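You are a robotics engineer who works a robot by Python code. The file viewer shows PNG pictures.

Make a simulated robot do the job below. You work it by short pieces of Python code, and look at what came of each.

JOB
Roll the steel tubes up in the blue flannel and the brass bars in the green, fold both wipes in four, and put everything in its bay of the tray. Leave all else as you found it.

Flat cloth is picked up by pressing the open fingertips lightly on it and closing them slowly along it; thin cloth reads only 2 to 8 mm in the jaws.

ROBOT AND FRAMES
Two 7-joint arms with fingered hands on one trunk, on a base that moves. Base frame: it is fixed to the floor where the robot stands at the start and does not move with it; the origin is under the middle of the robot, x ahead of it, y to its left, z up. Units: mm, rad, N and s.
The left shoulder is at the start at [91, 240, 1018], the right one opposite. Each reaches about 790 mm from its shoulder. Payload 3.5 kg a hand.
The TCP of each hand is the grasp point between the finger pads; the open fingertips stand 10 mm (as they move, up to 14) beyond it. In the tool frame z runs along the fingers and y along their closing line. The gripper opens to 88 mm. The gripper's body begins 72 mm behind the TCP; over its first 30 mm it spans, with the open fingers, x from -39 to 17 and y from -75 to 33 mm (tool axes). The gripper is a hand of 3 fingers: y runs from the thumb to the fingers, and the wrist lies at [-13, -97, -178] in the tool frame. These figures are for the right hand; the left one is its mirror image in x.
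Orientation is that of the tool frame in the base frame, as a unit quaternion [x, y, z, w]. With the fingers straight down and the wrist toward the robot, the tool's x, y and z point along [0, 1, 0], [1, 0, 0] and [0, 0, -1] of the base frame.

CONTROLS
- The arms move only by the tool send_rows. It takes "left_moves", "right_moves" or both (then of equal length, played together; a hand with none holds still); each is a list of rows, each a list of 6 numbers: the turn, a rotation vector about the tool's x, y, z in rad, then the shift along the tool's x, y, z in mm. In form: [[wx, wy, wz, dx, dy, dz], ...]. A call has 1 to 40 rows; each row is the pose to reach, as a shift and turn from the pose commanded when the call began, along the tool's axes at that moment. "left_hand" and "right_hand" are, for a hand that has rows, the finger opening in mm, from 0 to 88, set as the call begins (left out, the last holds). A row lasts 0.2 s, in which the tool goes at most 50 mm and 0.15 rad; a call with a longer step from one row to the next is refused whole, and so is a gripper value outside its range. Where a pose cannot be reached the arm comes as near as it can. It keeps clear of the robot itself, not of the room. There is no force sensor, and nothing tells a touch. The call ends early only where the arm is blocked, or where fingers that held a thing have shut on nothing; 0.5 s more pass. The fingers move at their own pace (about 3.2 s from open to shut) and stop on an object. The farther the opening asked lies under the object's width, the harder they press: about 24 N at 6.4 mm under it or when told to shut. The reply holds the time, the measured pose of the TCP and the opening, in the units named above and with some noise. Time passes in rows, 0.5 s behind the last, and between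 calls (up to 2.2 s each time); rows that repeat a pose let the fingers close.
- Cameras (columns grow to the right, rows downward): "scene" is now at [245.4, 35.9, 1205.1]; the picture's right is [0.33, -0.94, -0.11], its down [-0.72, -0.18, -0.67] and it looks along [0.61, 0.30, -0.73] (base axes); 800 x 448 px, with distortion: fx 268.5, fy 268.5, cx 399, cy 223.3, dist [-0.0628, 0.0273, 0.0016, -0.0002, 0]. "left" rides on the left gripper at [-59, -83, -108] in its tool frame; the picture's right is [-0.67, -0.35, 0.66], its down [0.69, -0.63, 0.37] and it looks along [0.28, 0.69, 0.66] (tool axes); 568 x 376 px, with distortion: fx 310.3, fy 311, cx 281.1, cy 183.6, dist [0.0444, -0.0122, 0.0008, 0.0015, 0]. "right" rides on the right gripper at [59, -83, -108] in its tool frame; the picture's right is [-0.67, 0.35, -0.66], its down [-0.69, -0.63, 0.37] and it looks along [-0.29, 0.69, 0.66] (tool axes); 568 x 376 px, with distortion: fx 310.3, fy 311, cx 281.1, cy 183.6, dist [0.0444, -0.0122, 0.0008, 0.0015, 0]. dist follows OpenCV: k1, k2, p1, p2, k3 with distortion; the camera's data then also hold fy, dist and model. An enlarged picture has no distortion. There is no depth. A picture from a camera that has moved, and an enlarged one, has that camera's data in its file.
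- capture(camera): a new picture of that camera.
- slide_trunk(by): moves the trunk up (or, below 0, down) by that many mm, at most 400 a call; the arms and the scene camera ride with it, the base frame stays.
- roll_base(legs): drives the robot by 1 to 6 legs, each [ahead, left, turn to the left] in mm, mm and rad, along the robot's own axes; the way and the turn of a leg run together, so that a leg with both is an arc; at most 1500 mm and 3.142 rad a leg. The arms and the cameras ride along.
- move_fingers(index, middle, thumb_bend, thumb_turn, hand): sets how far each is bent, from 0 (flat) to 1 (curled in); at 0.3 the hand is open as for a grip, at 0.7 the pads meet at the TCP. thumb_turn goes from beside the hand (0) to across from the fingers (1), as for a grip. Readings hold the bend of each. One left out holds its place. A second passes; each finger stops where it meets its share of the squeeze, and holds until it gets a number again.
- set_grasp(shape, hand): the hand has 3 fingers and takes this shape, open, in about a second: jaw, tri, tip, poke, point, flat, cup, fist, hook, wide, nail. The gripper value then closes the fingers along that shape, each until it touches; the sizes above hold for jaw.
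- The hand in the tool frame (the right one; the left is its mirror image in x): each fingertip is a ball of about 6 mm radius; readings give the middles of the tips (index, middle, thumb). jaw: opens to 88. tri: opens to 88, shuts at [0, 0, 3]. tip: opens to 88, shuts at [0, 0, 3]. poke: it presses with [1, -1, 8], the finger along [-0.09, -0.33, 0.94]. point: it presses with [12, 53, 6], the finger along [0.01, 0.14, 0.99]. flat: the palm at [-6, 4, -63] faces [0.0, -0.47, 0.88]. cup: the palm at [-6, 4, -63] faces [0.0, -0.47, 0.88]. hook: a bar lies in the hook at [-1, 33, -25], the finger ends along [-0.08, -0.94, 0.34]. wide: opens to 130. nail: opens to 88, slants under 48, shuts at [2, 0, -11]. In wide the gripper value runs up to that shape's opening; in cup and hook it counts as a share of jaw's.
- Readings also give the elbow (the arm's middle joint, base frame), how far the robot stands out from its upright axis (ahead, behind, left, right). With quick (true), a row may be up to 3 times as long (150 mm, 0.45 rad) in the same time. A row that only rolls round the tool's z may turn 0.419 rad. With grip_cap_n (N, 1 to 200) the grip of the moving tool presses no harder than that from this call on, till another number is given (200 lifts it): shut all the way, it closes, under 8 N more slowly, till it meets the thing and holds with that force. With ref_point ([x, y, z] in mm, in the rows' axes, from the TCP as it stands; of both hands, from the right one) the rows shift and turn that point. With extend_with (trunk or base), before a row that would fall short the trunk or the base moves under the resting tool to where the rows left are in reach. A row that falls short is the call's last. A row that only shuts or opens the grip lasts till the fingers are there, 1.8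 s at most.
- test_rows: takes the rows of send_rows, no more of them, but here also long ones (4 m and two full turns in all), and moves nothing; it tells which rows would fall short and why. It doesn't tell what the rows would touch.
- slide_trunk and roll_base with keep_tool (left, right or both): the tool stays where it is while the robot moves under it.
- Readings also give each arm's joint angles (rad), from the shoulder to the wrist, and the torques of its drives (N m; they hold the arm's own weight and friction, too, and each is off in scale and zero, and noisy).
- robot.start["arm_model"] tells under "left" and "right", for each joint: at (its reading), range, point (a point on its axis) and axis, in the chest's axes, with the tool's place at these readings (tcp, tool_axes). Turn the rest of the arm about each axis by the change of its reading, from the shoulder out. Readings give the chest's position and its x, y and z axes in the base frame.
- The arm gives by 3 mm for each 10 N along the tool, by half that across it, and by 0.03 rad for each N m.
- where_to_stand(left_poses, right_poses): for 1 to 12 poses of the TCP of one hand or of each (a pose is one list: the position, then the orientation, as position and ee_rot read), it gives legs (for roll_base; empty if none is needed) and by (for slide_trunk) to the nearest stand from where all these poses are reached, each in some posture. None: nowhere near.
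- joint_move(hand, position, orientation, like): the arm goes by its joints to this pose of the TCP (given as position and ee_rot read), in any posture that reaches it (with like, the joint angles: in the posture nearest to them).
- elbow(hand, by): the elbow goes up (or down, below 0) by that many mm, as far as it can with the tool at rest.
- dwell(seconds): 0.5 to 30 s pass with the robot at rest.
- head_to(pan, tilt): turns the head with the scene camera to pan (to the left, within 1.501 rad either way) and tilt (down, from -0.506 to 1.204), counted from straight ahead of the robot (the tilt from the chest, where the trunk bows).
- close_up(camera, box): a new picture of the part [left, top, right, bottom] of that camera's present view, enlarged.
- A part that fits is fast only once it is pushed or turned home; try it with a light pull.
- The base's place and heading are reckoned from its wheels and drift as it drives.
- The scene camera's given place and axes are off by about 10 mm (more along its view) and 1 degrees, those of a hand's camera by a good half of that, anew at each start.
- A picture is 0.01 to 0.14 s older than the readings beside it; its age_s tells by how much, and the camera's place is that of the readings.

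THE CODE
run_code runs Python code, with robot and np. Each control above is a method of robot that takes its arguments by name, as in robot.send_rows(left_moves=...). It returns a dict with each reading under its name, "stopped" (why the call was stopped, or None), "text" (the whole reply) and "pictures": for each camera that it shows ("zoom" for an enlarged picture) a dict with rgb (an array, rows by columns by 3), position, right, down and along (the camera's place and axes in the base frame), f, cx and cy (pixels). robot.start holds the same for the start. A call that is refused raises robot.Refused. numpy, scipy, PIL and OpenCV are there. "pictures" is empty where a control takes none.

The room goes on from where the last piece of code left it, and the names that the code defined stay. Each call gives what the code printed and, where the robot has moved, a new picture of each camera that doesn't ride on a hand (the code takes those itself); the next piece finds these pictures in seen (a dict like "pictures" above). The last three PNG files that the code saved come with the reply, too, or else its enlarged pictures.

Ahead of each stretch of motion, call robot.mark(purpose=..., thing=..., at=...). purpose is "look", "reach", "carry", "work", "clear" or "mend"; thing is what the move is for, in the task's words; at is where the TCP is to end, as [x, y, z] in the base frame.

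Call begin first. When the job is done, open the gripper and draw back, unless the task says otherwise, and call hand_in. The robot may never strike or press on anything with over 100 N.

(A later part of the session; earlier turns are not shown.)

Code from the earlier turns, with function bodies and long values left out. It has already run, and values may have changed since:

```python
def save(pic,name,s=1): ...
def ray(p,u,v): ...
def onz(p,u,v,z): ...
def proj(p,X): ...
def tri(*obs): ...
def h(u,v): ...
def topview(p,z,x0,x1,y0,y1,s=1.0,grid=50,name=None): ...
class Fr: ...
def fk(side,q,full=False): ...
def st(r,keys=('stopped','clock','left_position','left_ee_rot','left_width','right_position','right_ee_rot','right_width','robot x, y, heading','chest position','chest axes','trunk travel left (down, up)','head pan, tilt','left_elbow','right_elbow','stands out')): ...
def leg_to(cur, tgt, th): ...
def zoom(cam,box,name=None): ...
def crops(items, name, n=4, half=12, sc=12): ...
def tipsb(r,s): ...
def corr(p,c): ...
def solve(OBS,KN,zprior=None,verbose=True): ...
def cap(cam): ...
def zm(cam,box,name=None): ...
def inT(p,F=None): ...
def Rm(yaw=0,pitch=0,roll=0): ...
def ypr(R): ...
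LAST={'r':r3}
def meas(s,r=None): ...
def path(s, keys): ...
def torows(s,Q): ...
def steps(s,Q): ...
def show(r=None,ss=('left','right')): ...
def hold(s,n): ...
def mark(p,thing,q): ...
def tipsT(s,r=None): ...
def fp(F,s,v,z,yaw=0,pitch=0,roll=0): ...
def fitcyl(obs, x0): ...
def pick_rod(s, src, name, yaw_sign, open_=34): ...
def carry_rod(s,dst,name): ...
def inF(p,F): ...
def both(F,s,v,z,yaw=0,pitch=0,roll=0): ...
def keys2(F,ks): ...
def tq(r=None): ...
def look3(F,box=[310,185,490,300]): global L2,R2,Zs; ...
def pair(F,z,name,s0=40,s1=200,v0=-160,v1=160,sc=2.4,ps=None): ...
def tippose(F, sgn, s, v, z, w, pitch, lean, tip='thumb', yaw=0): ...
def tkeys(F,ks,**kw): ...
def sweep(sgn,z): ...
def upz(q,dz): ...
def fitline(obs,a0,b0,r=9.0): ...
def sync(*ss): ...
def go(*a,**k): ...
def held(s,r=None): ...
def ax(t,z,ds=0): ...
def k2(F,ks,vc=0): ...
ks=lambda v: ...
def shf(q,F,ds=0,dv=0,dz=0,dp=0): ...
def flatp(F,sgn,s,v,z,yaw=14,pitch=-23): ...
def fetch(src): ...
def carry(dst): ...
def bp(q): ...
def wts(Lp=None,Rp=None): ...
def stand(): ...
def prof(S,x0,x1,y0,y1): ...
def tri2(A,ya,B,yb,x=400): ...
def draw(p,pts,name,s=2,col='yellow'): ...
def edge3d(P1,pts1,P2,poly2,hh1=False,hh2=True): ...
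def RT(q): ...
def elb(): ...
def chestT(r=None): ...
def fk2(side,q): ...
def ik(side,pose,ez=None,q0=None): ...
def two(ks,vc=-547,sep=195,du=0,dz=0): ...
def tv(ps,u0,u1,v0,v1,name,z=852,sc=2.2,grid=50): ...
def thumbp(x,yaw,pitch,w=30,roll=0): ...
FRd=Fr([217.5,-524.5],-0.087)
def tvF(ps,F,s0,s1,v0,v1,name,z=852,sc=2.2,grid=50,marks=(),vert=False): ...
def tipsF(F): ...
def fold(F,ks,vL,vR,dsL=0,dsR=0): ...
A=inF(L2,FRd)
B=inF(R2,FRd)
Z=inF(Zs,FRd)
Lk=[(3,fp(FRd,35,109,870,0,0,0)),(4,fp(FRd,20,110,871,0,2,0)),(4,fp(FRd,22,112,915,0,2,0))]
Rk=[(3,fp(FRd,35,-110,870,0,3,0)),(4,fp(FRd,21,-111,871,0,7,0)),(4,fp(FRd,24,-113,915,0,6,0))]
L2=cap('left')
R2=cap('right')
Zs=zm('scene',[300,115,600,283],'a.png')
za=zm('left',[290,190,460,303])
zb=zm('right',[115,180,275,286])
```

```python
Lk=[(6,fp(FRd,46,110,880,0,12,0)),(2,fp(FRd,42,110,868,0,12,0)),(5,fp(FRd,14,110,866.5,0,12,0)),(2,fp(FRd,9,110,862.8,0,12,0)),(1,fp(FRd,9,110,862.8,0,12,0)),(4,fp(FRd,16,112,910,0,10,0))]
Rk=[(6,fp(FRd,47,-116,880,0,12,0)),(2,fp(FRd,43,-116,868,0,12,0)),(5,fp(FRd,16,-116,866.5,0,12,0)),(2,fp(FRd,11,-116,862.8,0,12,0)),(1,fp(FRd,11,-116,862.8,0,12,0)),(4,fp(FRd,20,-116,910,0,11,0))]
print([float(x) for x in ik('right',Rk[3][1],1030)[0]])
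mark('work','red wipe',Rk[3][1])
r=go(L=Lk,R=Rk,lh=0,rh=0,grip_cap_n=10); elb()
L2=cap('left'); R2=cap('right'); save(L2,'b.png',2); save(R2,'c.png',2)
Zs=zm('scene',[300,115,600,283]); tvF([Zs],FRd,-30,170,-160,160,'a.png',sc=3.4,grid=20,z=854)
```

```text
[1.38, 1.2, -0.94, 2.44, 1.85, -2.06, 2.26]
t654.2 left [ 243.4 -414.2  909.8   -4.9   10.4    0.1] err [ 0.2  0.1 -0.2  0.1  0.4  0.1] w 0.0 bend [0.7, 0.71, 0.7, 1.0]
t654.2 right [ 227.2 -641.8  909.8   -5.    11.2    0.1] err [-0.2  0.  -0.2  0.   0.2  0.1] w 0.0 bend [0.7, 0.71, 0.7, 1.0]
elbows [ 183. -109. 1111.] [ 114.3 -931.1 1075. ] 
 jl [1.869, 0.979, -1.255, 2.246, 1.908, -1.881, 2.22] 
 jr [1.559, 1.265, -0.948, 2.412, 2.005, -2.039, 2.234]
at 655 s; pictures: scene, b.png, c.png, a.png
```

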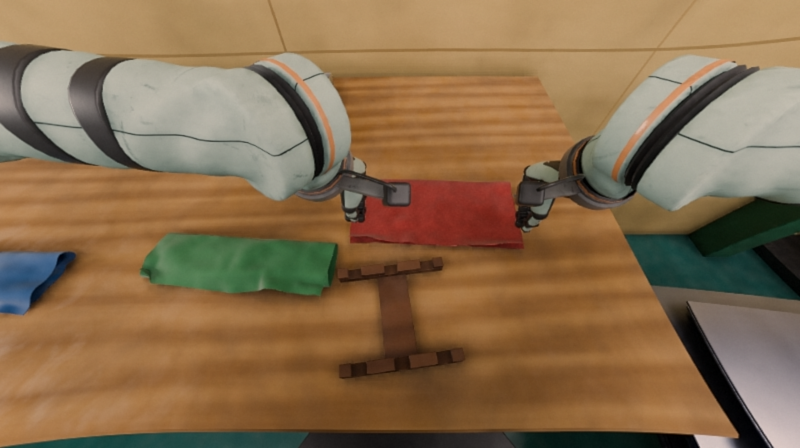

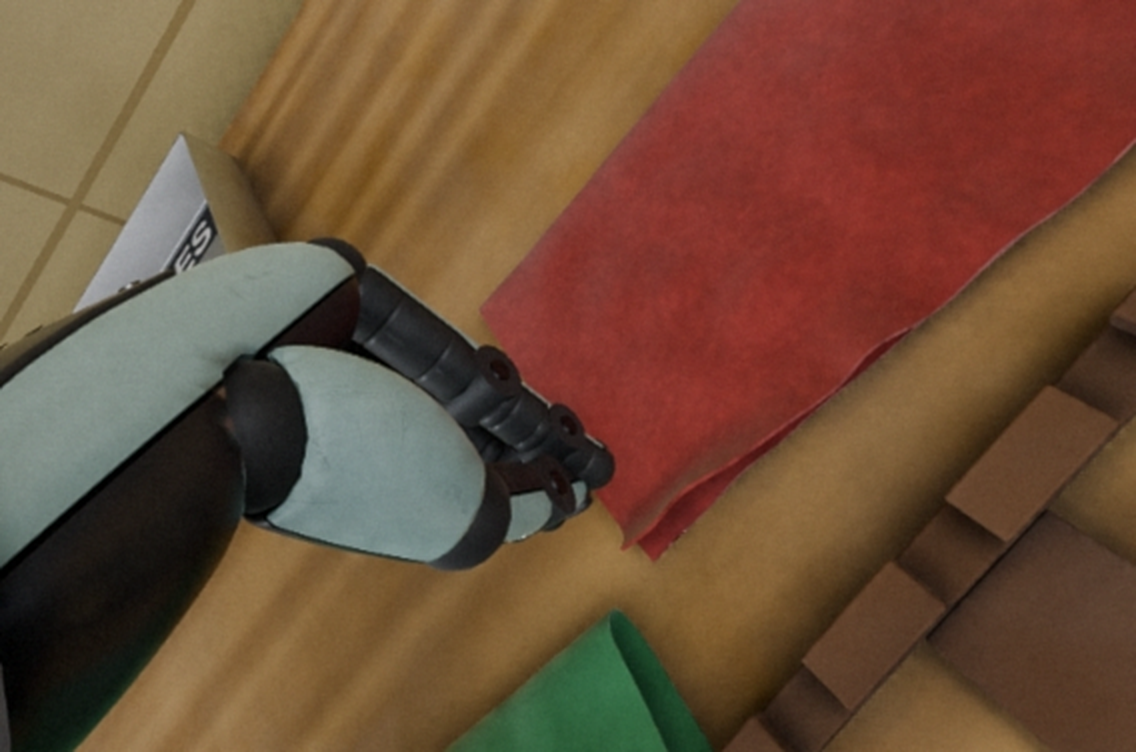

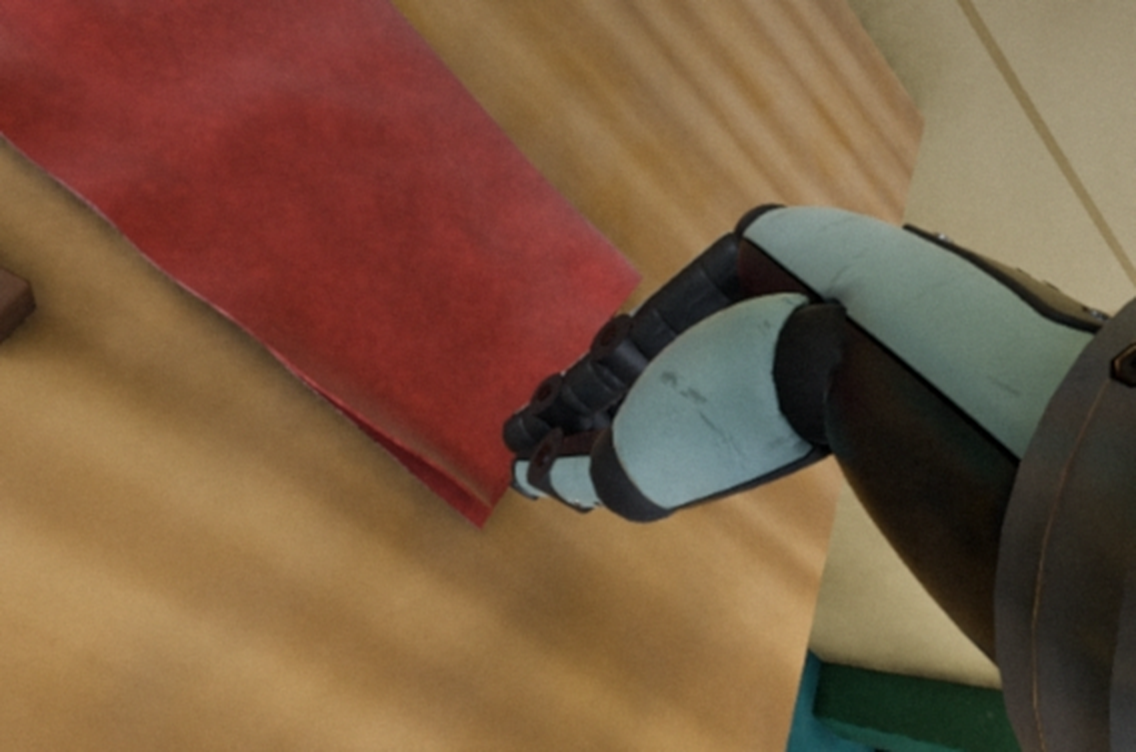

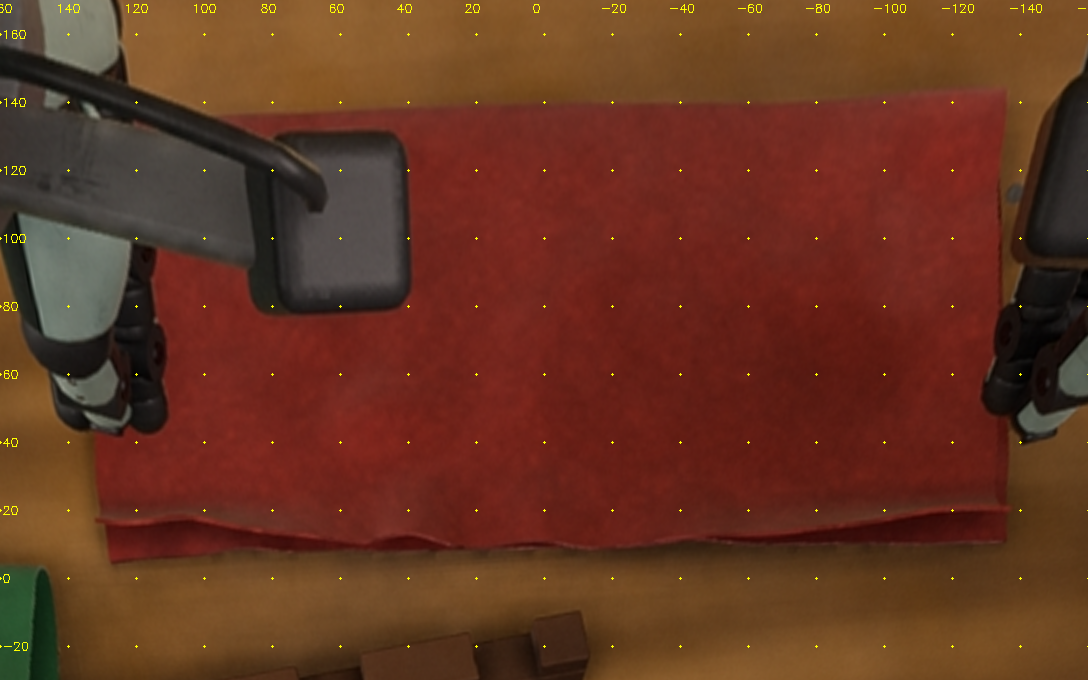

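```python
o=FRd.b(np.array([76,-135,0.])); FR2=Fr([o[0],o[1]],-0.087+0.023+np.pi/2)
hR=fp(FR2,249,0,893,0,0,0); print(hR,[float(x) for x in ik('right',hR,1060)[0]],[float(x) for x in ik('right',fp(FR2,10,0,870,0,0,0),1060)[0]])
mark('reach','red wipe',hR)
r=go(L=[(7,[290,-290,965,0,0,0]),(10,[320,-215,985,0,0,0])],R=[(7,[262,-575,930,28,5,0]),(10,hR)],lh=40,rh=30,grip_cap_n=20); elb()
R2=cap('right'); save(R2,'c.png',2)
Zs=zm('scene',[300,115,600,283],'b.png')
print(np.array(tipsF(FR2))[3:])
tvF([R2,Zs],FR2,200,300,-90,90,'a.png',sc=3.4,grid=20,z=853,marks=tipsF(FR2))
```

```text
[ 297.4 -417.1  893.    86.3    0.     0. ] [1.76, 0.71, -1.23, 1.67, 2.05, -1.14, 0.09] [1.42, 1.37, -1.08, 1.94, 2.36, -1.19, -0.42]
t659.4 left [ 320.9 -215.4  984.6   -0.4    0.2   -0.1] err [ 0.9 -0.4 -0.4 -0.4  0.2 -0.1] w 40.3 bend [0.52, 0.51, 0.51, 1.0]
t659.4 right [ 298.  -417.8  892.9   86.2    0.1   -0.1] err [ 0.6 -0.7 -0.1 -0.1  0.1 -0.1] w 31.1 bend [0.56, 0.57, 0.54, 1.0]
elbows [  47.4   23.5 1121. ] [ 191.4 -745.8  939. ] 
 jl [1.623, 1.599, -0.962, 2.164, 1.852, -1.609, 1.518] 
 jr [1.389, 0.438, -0.656, 1.674, 1.873, -1.777, 0.318]
[[269.3   4.  889.9]
 [267.7 -10.4 890.4]
 [226.9  -0.1 890.8]]
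at 659 s; pictures: scene, c.png, b.png, a.png
```

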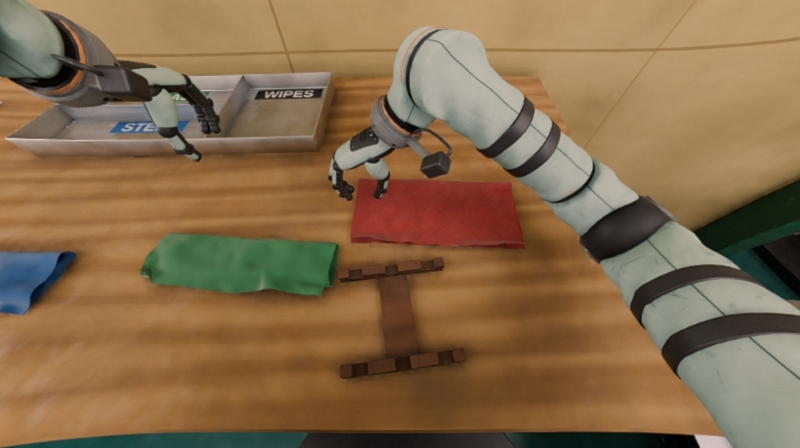

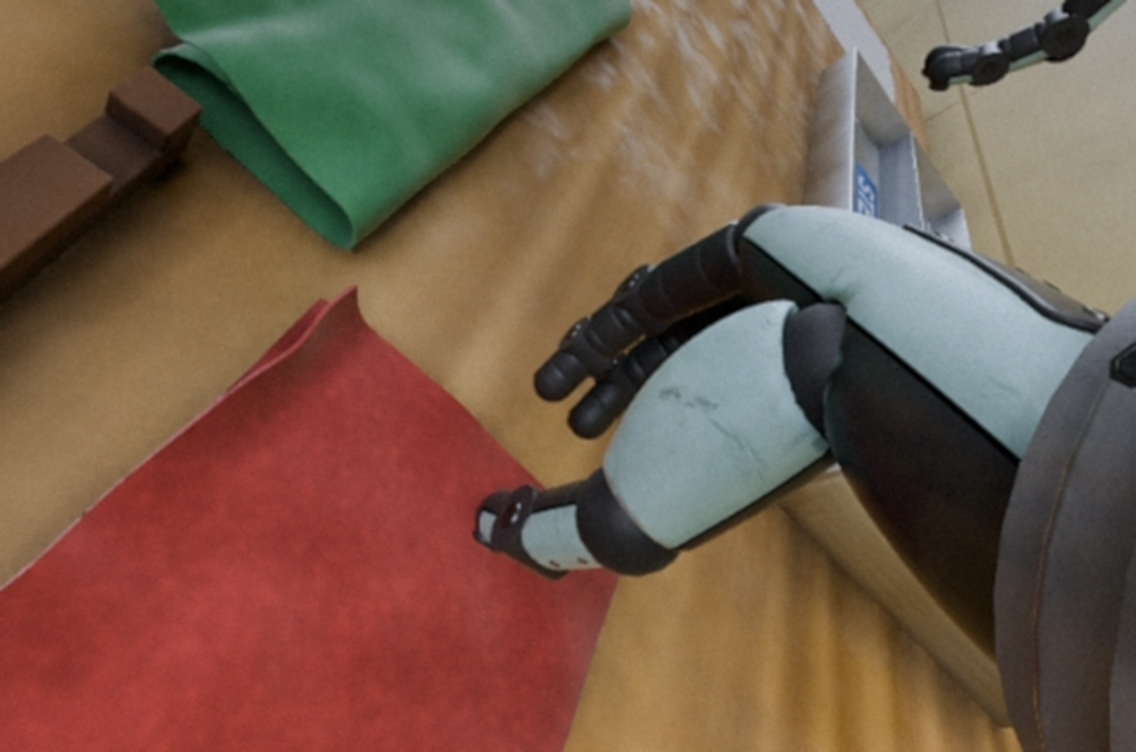

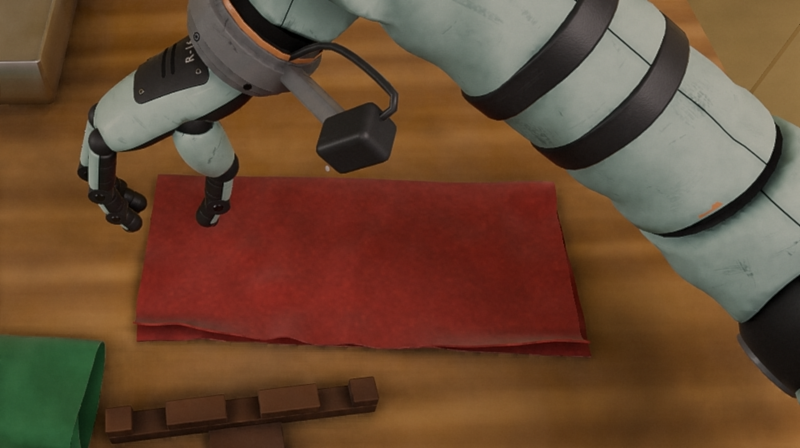

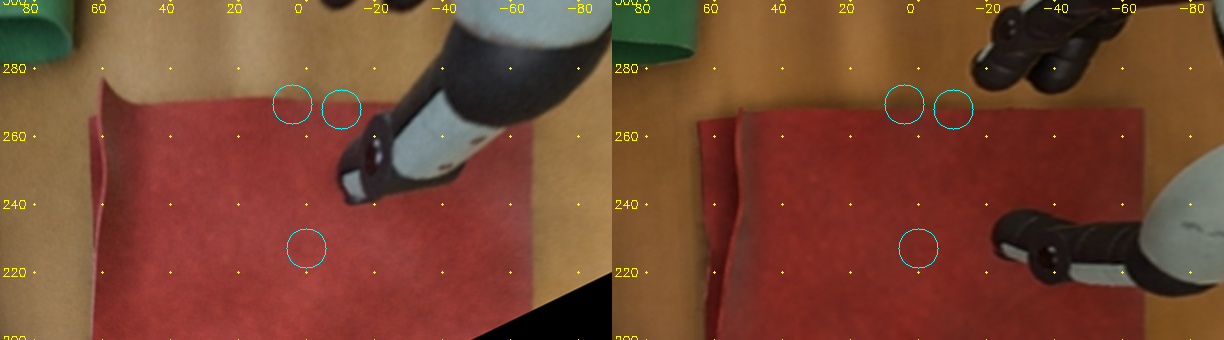

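```python
r=robot.elbow(hand='right',by=140); LAST['r']=r; print(r['stopped']); elb()
gR=fp(FR2,253.5,1,859.2,0,3,0)
r=go(R=[(3,upz(gR,10)),(3,gR)]); print(np.array(tipsF(FR2))[3:]); elb()
cR=shf(gR,FR2,ds=-9,dp=-1); mark('work','red wipe',cR)
r=go(R=[(6,cR),(3,cR)],rh=0,grip_cap_n=20); print(held('right'))
r=go(R=[(2,upz(cR,7)),(4,fp(FR2,232,1,892,0,0,0))]); print(held('right'))
R2=cap('right'); save(R2,'c.png',2); L2=cap('left'); save(L2,'b.png',2)
Zs=zm('scene',[310,130,540,259],'a.png')
```

```text
None
elbows [  48.3   23.2 1121. ] [ 202.5 -786.2 1079. ] 
 jl [1.627, 1.6, -0.962, 2.166, 1.855, -1.613, 1.52] 
 jr [1.829, 0.744, -1.314, 1.695, 2.075, -1.061, 0.063]
t662.1 right [ 296.8 -412.4  861.    86.2    2.9    0. ] err [ 0.1  0.2  1.8 -0.1 -0.1  0. ] w 31.4 bend [0.57, 0.57, 0.54, 1.0]
[[274.1   6.  857.3]
 [273.8  -9.1 857.1]
 [232.2   1.5 860. ]]
elbows [  47.4   23.5 1121. ] [ 206.8 -772.9 1067. ] 
 jl [1.625, 1.6, -0.962, 2.166, 1.854, -1.611, 1.52] 
 jr [1.806, 0.688, -1.354, 1.66, 2.019, -1.061, 0.08]
t664.3 right [ 296.1 -422.   861.6   86.2    2.1   -0.1] err [ 0.  -0.5  2.4 -0.1  0.1 -0.1] w 0.0 bend [0.7, 0.71, 0.69, 1.0]
9.8
t666.1 right [ 295.4 -434.5  891.8   86.2    0.2    0.1] err [ 0.1 -0.5 -0.2 -0.1  0.2  0.1] w 0.0 bend [0.7, 0.71, 0.69, 1.0]
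9.4
at 666 s; pictures: scene, c.png, b.png, a.png
```

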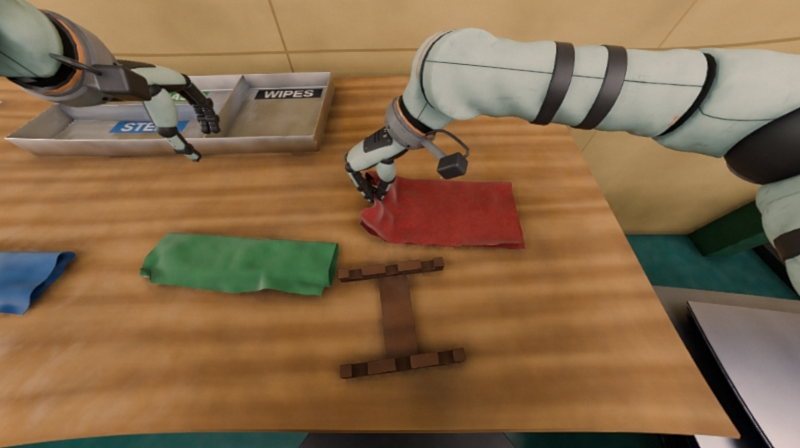

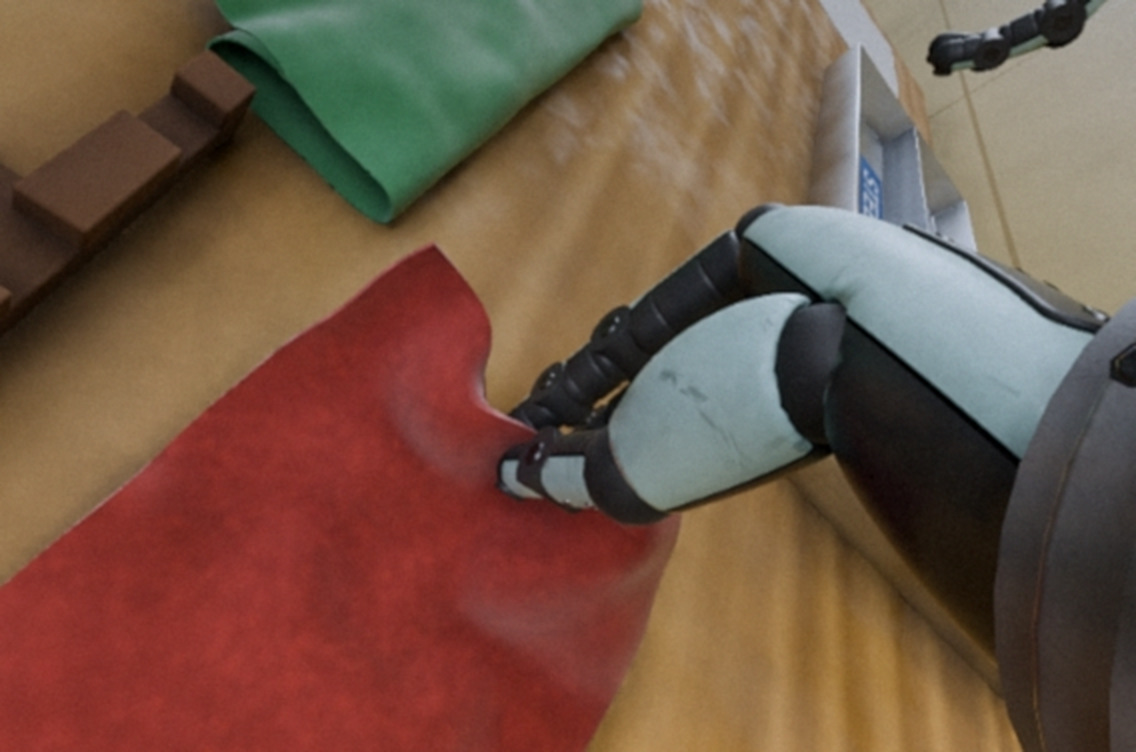

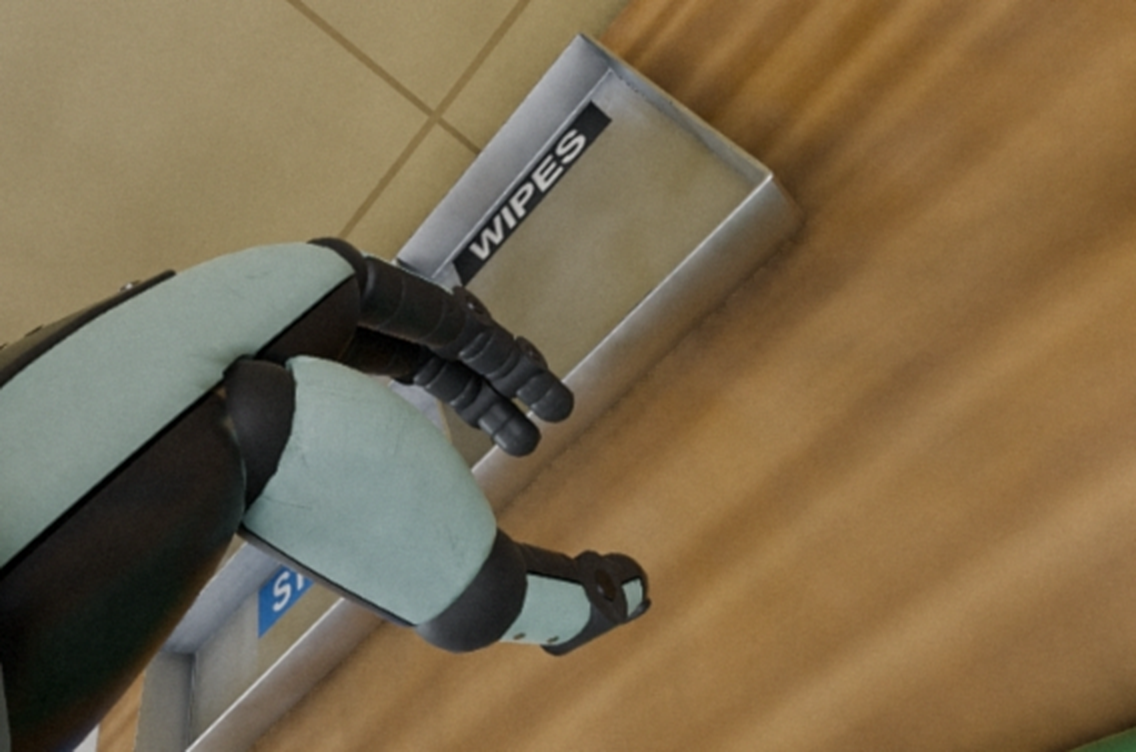

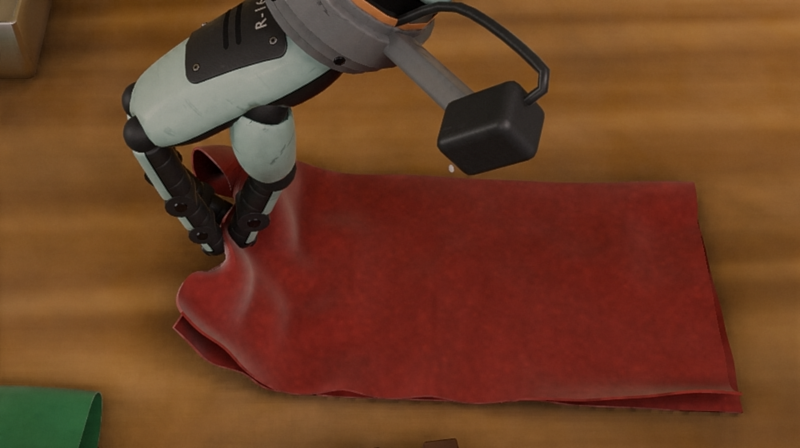

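```python
r=go(R=[(6,fp(FR2,180,1,948,0,0,0))]); print(held('right')); elb()
R2=cap('right'); save(R2,'c.png',2)
Zs=zm('scene',[320,120,550,249],'a.png')
```

```text
t667.9 right [ 292.1 -486.5  947.8   86.2    0.2    0.1] err [ 0.1 -0.6 -0.2 -0.1  0.2  0.1] w 0.0 bend [0.7, 0.71, 0.69, 1.0]
9.4
elbows [  47.4   23.5 1122. ] [ 175.  -844.6 1108. ] 
 jl [1.621, 1.597, -0.963, 2.164, 1.848, -1.607, 1.52] 
 jr [1.854, 0.97, -1.241, 1.806, 2.271, -1.18, 0.009]
at 670 s; pictures: scene, c.png, a.png
```

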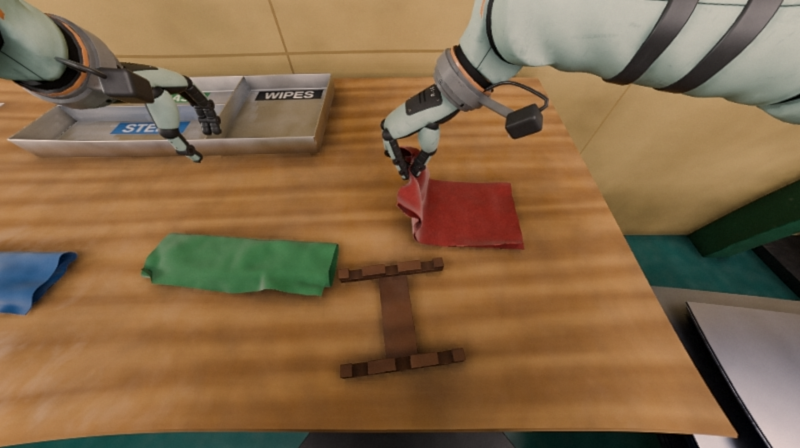

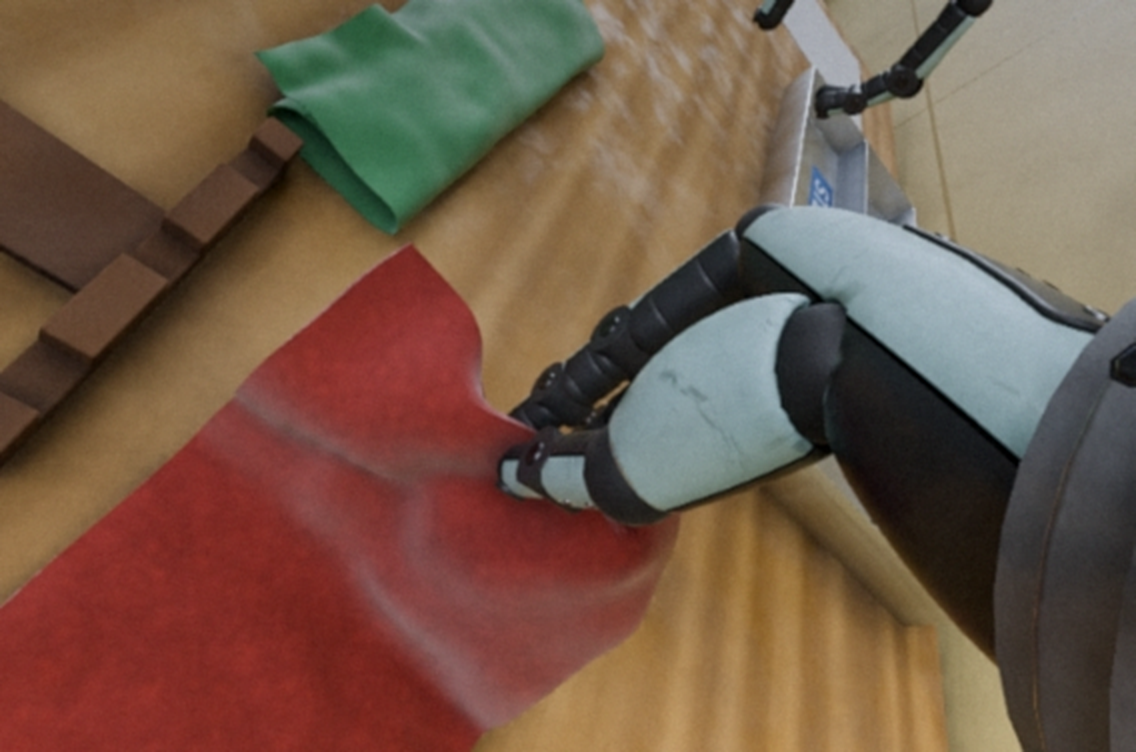

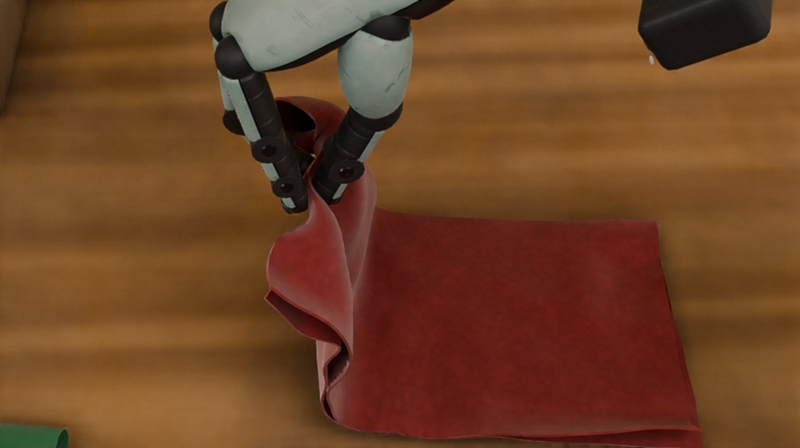

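```python
Rk=[(4,fp(FR2,132,1,964,0,-10,0)),(4,fp(FR2,78,1,937,0,-22,0)),(4,fp(FR2,36,1,898,0,-30,0))]
print([float(x) for x in ik('right',fp(FR2,5,1,872,0,-30,0),1050)[0]])
mark('work','red wipe',Rk[-1][1])
r=go(R=Rk); print(held('right')); elb()
R2=cap('right'); save(R2,'c.png',2)
Zs=zm('scene',[370,145,570,257],'a.png')
```

```text
[1.22, 1.49, -1.13, 1.85, 3.06, -0.95, -1.29]
t674.0 right [ 283.  -629.7  898.1   86.2  -29.7    0.2] err [ 0.3 -0.1  0.1 -0.1  0.3  0.2] w 0.0 bend [0.7, 0.71, 0.7, 1.0]
7.5
elbows [  48.3   23.2 1121. ] [  50.1 -973.3  995. ] 
 jl [1.625, 1.599, -0.962, 2.164, 1.854, -1.611, 1.52] 
 jr [0.976, 1.325, -0.649, 1.904, 2.686, -1.026, -0.843]
at 676 s; pictures: scene, c.png, a.png
```

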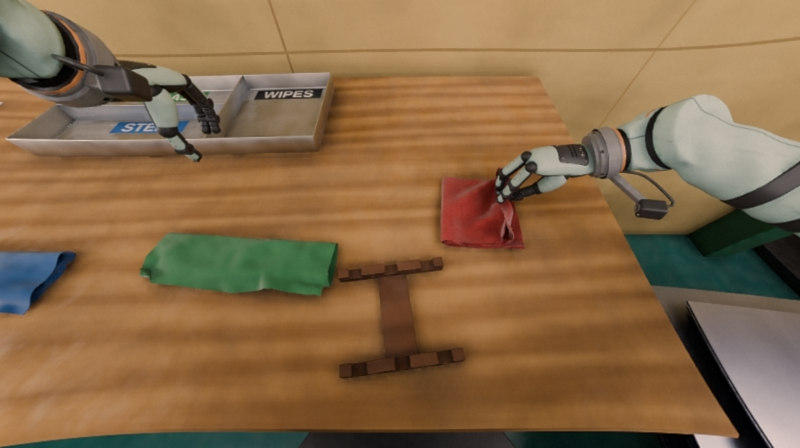

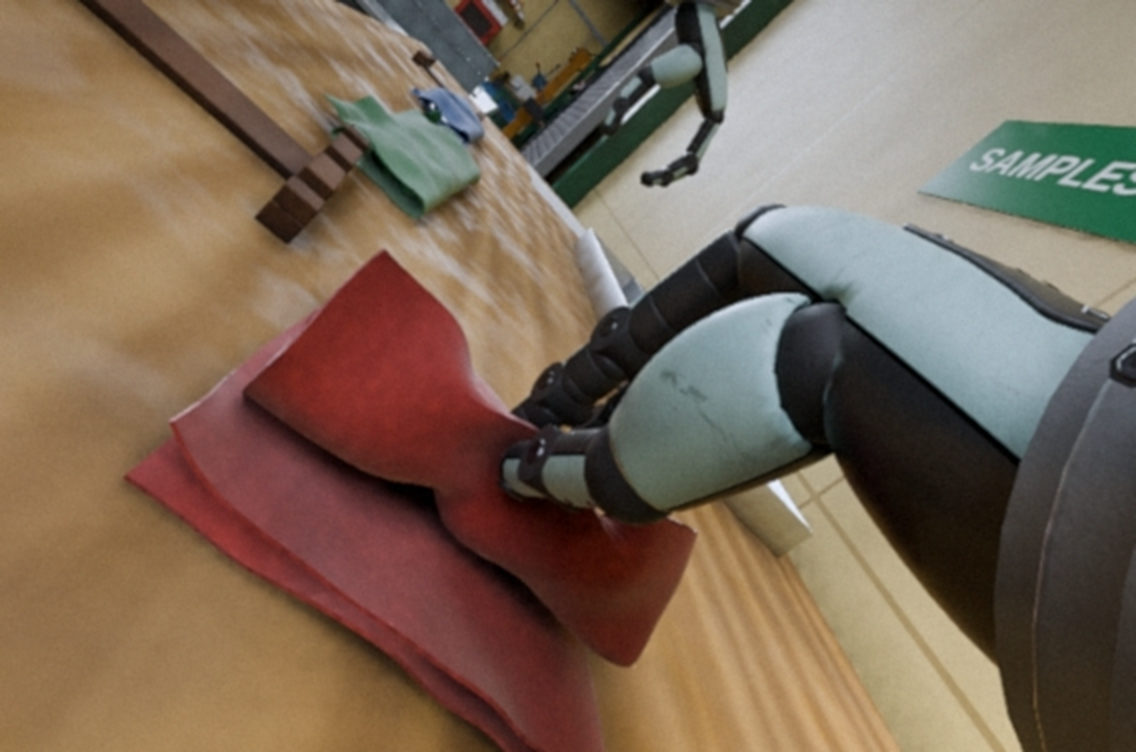

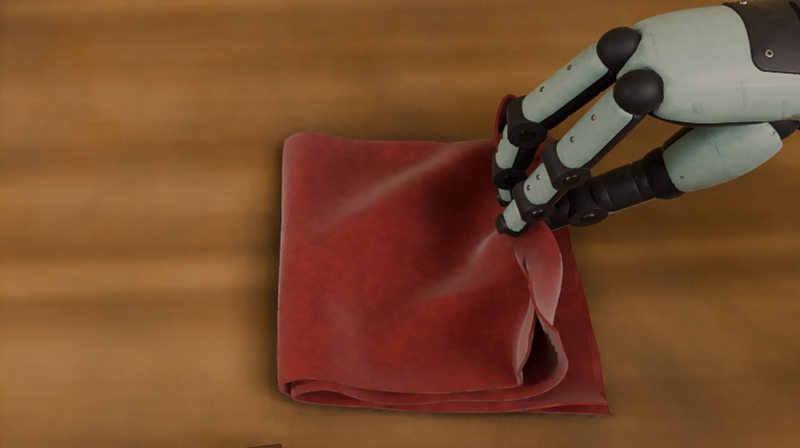

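```python
Z=inF(Zs,FR2); B=inF(R2,FR2)
for nm,px,z in [('crease near',(279,385),860),('crease far',(284,145),860),('end near',(609,414),852),('end mid',(570,230),853),('top side near',(400,392),862),('bottom side near',(400,408),852),('top side far',(400,139),862)]: print(nm,onz(Z,*px,z))
print(onz(B,*h(125,477),852), tri((Z,536,313),(B,*h(386,250))))
```

```text
crease near [126.8  60.9 860. ]
crease far [119.5 -61.2 860. ]
end near [ -0.1  64.3 852. ]
end mid [ -1.6 -23.5 853. ]
top side near [ 81.5  63.3 862. ]
bottom side near [ 79.5  64.8 852. ]
top side far [ 68.3 -64.8 862. ]
[  1.3  63.8 852. ] (array([ 43.6,  58.5, 906. ]), [3.2, 3.2])
at 676 s; pictures: none, as the robot has not moved
```

```python
r=go(R=[(4,fp(FR2,17,0.5,877,0,-30,0))])
Rk=[(4,fp(FR2,10,0.5,875,0,-22,0)),(5,fp(FR2,-16,0.5,871,0,-8,0)),(5,fp(FR2,-10,0.5,920,0,-4,0))]
mark('clear','red wipe',Rk[-1][1])
r=go(R=Rk,rh=26); elb()
R2=cap('right'); save(R2,'c.png',2)
Zs=zm('scene',[390,150,570,251],'a.png')
```

```text
t679.8 right [ 282.2 -649.3  876.6   86.2  -29.7    0. ] err [ 0.2 -0.7 -0.4 -0.1  0.3  0. ] w 0.0 bend [0.7, 0.71, 0.7, 1.0]
t683.4 right [ 280.7 -675.3  920.1   86.2   -3.9   -0.1] err [ 0.4  0.2  0.1 -0.1  0.1 -0.1] w 26.3 bend [0.58, 0.59, 0.58, 1.0]
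elbows [  48.3   23.2 1121. ] [  66.2 -969.  1045. ] 
 jl [1.623, 1.597, -0.963, 2.164, 1.85, -1.609, 1.52] 
 jr [1.234, 1.391, -0.714, 1.92, 2.491, -1.405, -0.349]
at 683 s; pictures: scene, c.png, a.png
```

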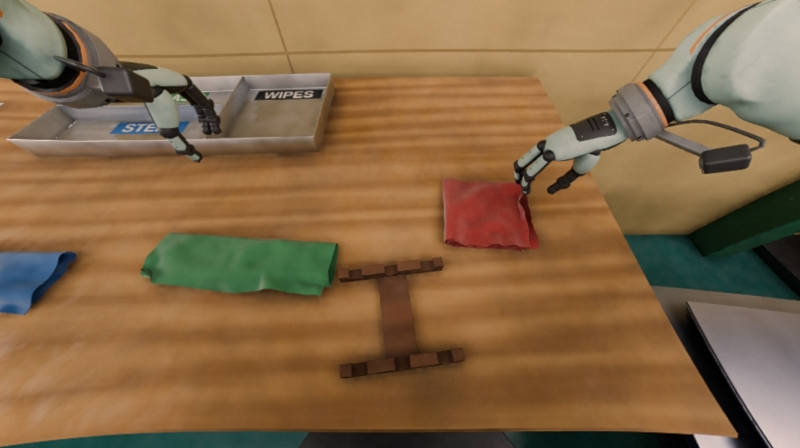

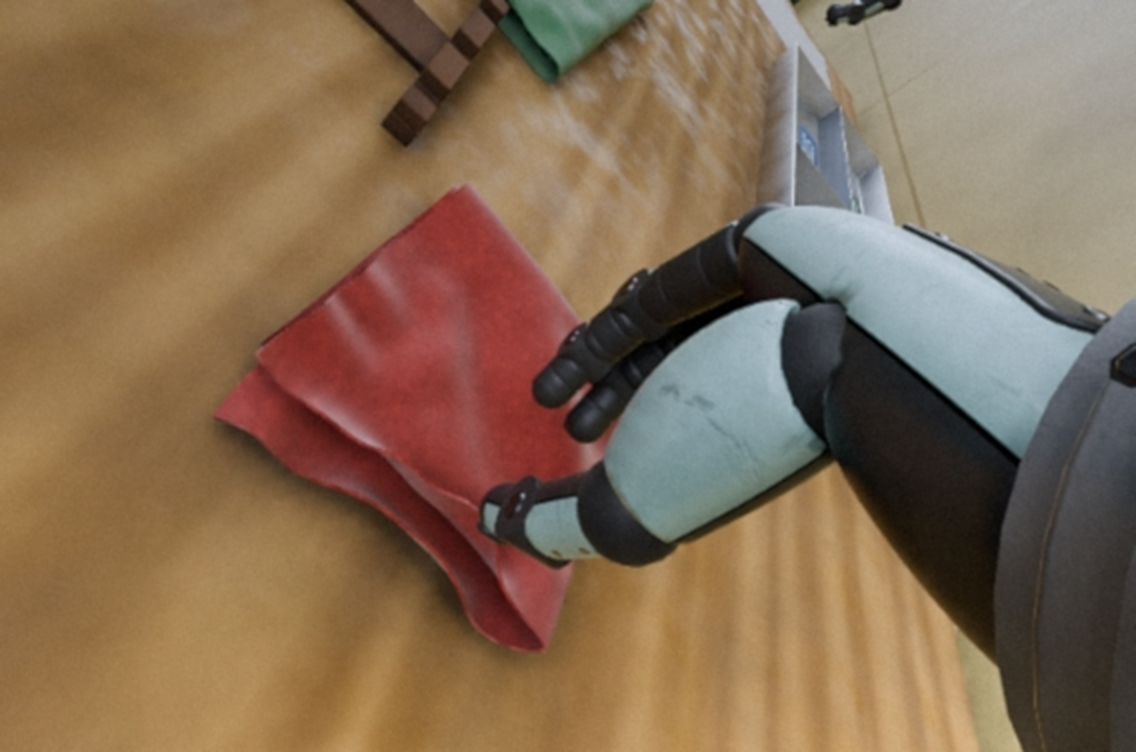

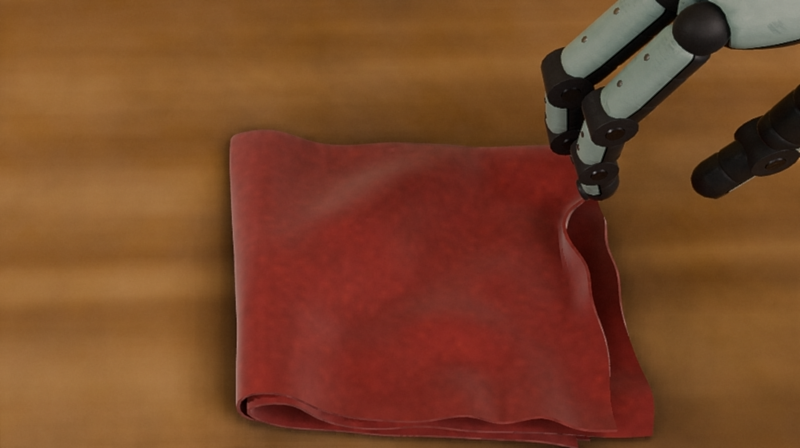

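```python
Zs=zm('scene',[420,165,580,255],'b.png')
tvF([Zs,R2],FR2,-50,150,-90,90,'a.png',sc=3.2,grid=20,z=857)
Z=inF(Zs,FR2)
```

```text
at 683 s; pictures: b.png, a.png
```

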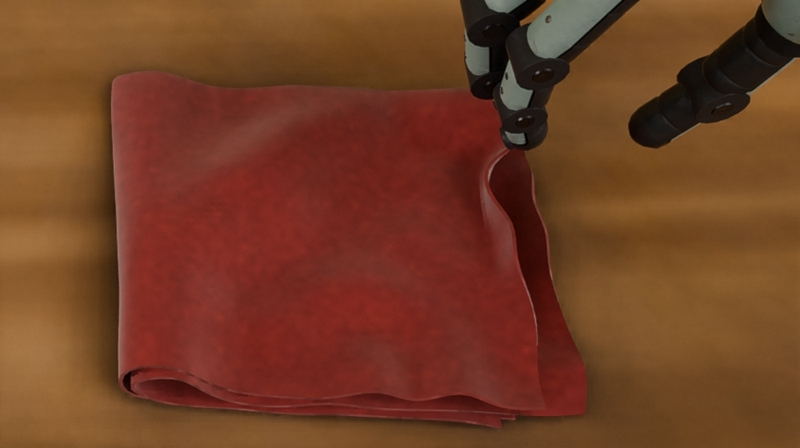

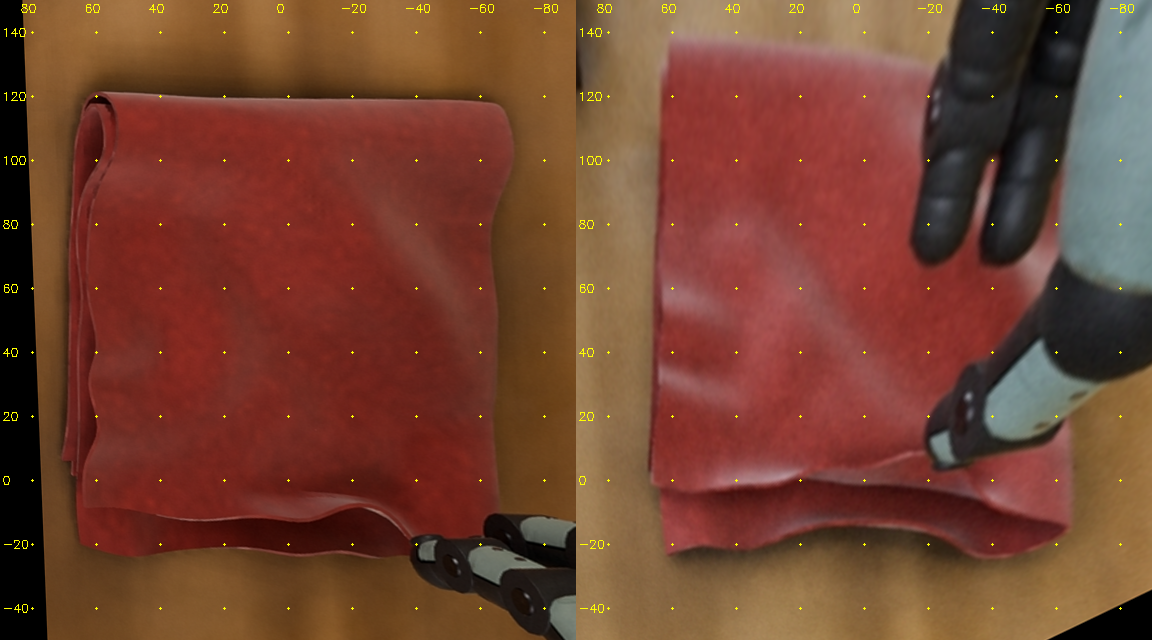

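```python
def thumbF(F,s,v,z,pitch,w): 
    x=F.b(np.array([s,v,0.])); return thumbp([x[0],x[1],z],np.degrees(F.th),pitch,w)
t0_=thumbF(FR2,-33,-8,858.2,-30,36); t1_=thumbF(FR2,-11,-8,858.2,-30,36); print(t0_,t1_,[float(x) for x in ik('right',t0_,990)[0]])
mark('mend','red wipe',t1_)
r=go(R=[(5,upz(t0_,22)),(3,t0_),(4,t1_)],rh=36); elb(); print(np.array(tipsF(FR2))[3:])
R2=cap('right'); save(R2,'c.png',2)
Zs=zm('scene',[420,165,580,255],'b.png')
```

```text
[ 288.6 -679.5  872.4   86.3  -30.     0. ] [ 290.  -657.6  872.4   86.3  -30.     0. ] [0.87, 1.35, -0.62, 1.78, 2.83, -1.16, -1.01]
t686.2 right [ 290.5 -658.4  872.2   86.2  -29.7    0.2] err [ 0.5 -0.8 -0.2 -0.1  0.3  0.2] w 35.5 bend [0.54, 0.54, 0.54, 1.0]
elbows [  48.3   23.2 1121. ] [  38.4 -967.3  946. ] 
 jl [1.625, 1.599, -0.962, 2.164, 1.852, -1.611, 1.52] 
 jr [0.789, 1.196, -0.417, 1.812, 2.618, -1.232, -0.78]
[[ 29.9  -4.1 881.3]
 [ 30.  -17.2 880.7]
 [-11.9  -7.8 859. ]]
at 686 s; pictures: scene, c.png, b.png
```

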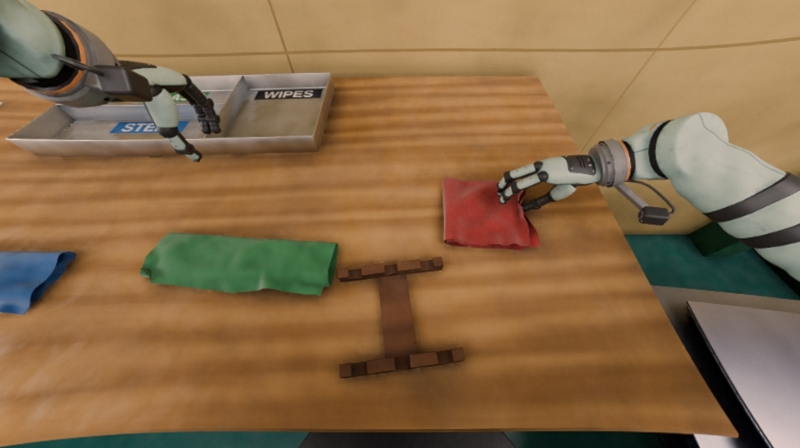

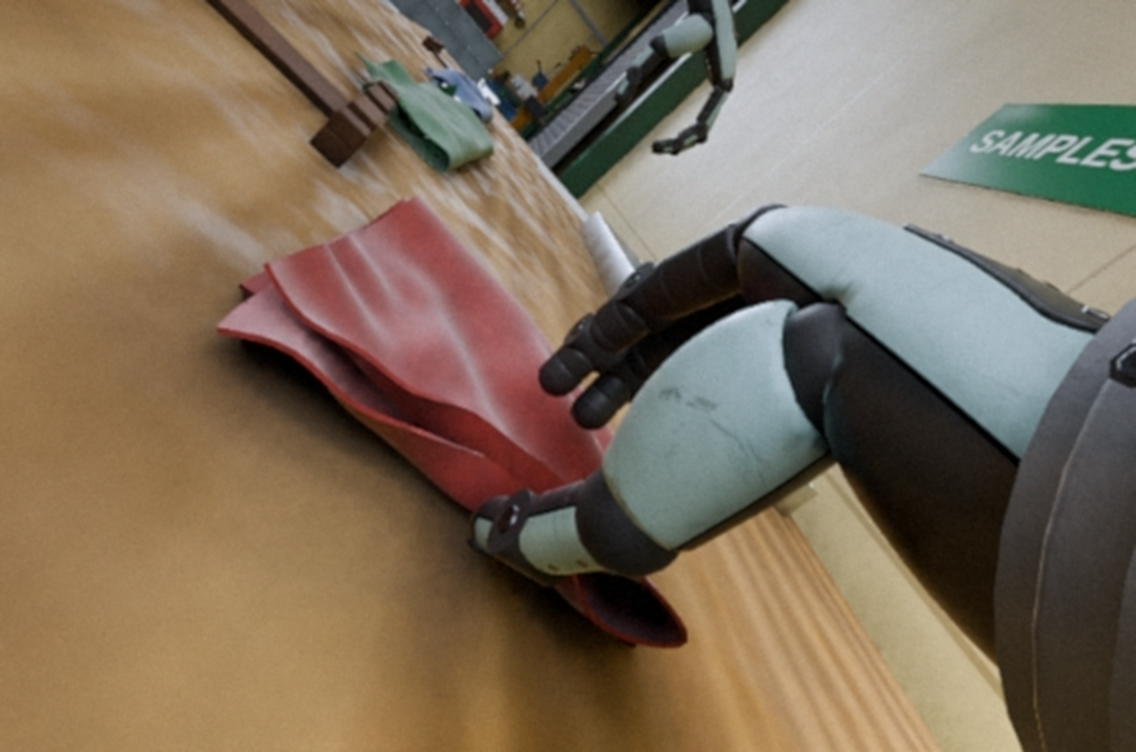

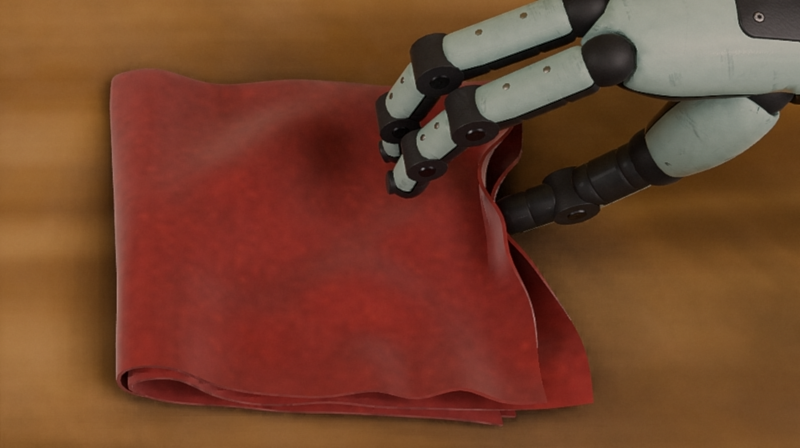

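```python
c_=shf(t1_,FR2,ds=-4,dz=-1.5)
r=go(R=[(6,c_),(3,c_)],rh=0,grip_cap_n=20); print(held('right'))
r=go(R=[(3,shf(c_,FR2,ds=8,dz=14)),(4,shf(c_,FR2,ds=45,dz=48))]); print(held('right')); elb()
R2=cap('right'); save(R2,'c.png',2)
Zs=zm('scene',[405,155,565,245],'b.png')
```

```text
t690.0 right [ 290.1 -661.7  870.6   86.2  -29.8    0.1] err [ 0.3 -0.1 -0.3 -0.1  0.2  0.1] w 0.0 bend [0.71, 0.72, 0.7, 1.0]
6.6
t691.7 right [ 292.4 -616.5  918.4   86.3  -29.7    0.1] err [-0.3  0.2 -0.5 -0.   0.3  0.1] w 0.0 bend [0.71, 0.72, 0.7, 1.0]
6.6
elbows [  48.3   23.2 1121. ] [  65.8 -957.3  963. ] 
 jl [1.625, 1.599, -0.962, 2.164, 1.854, -1.611, 1.52] 
 jr [0.944, 1.182, -0.466, 1.878, 2.541, -1.166, -0.609]
at 692 s; pictures: scene, c.png, b.png
```

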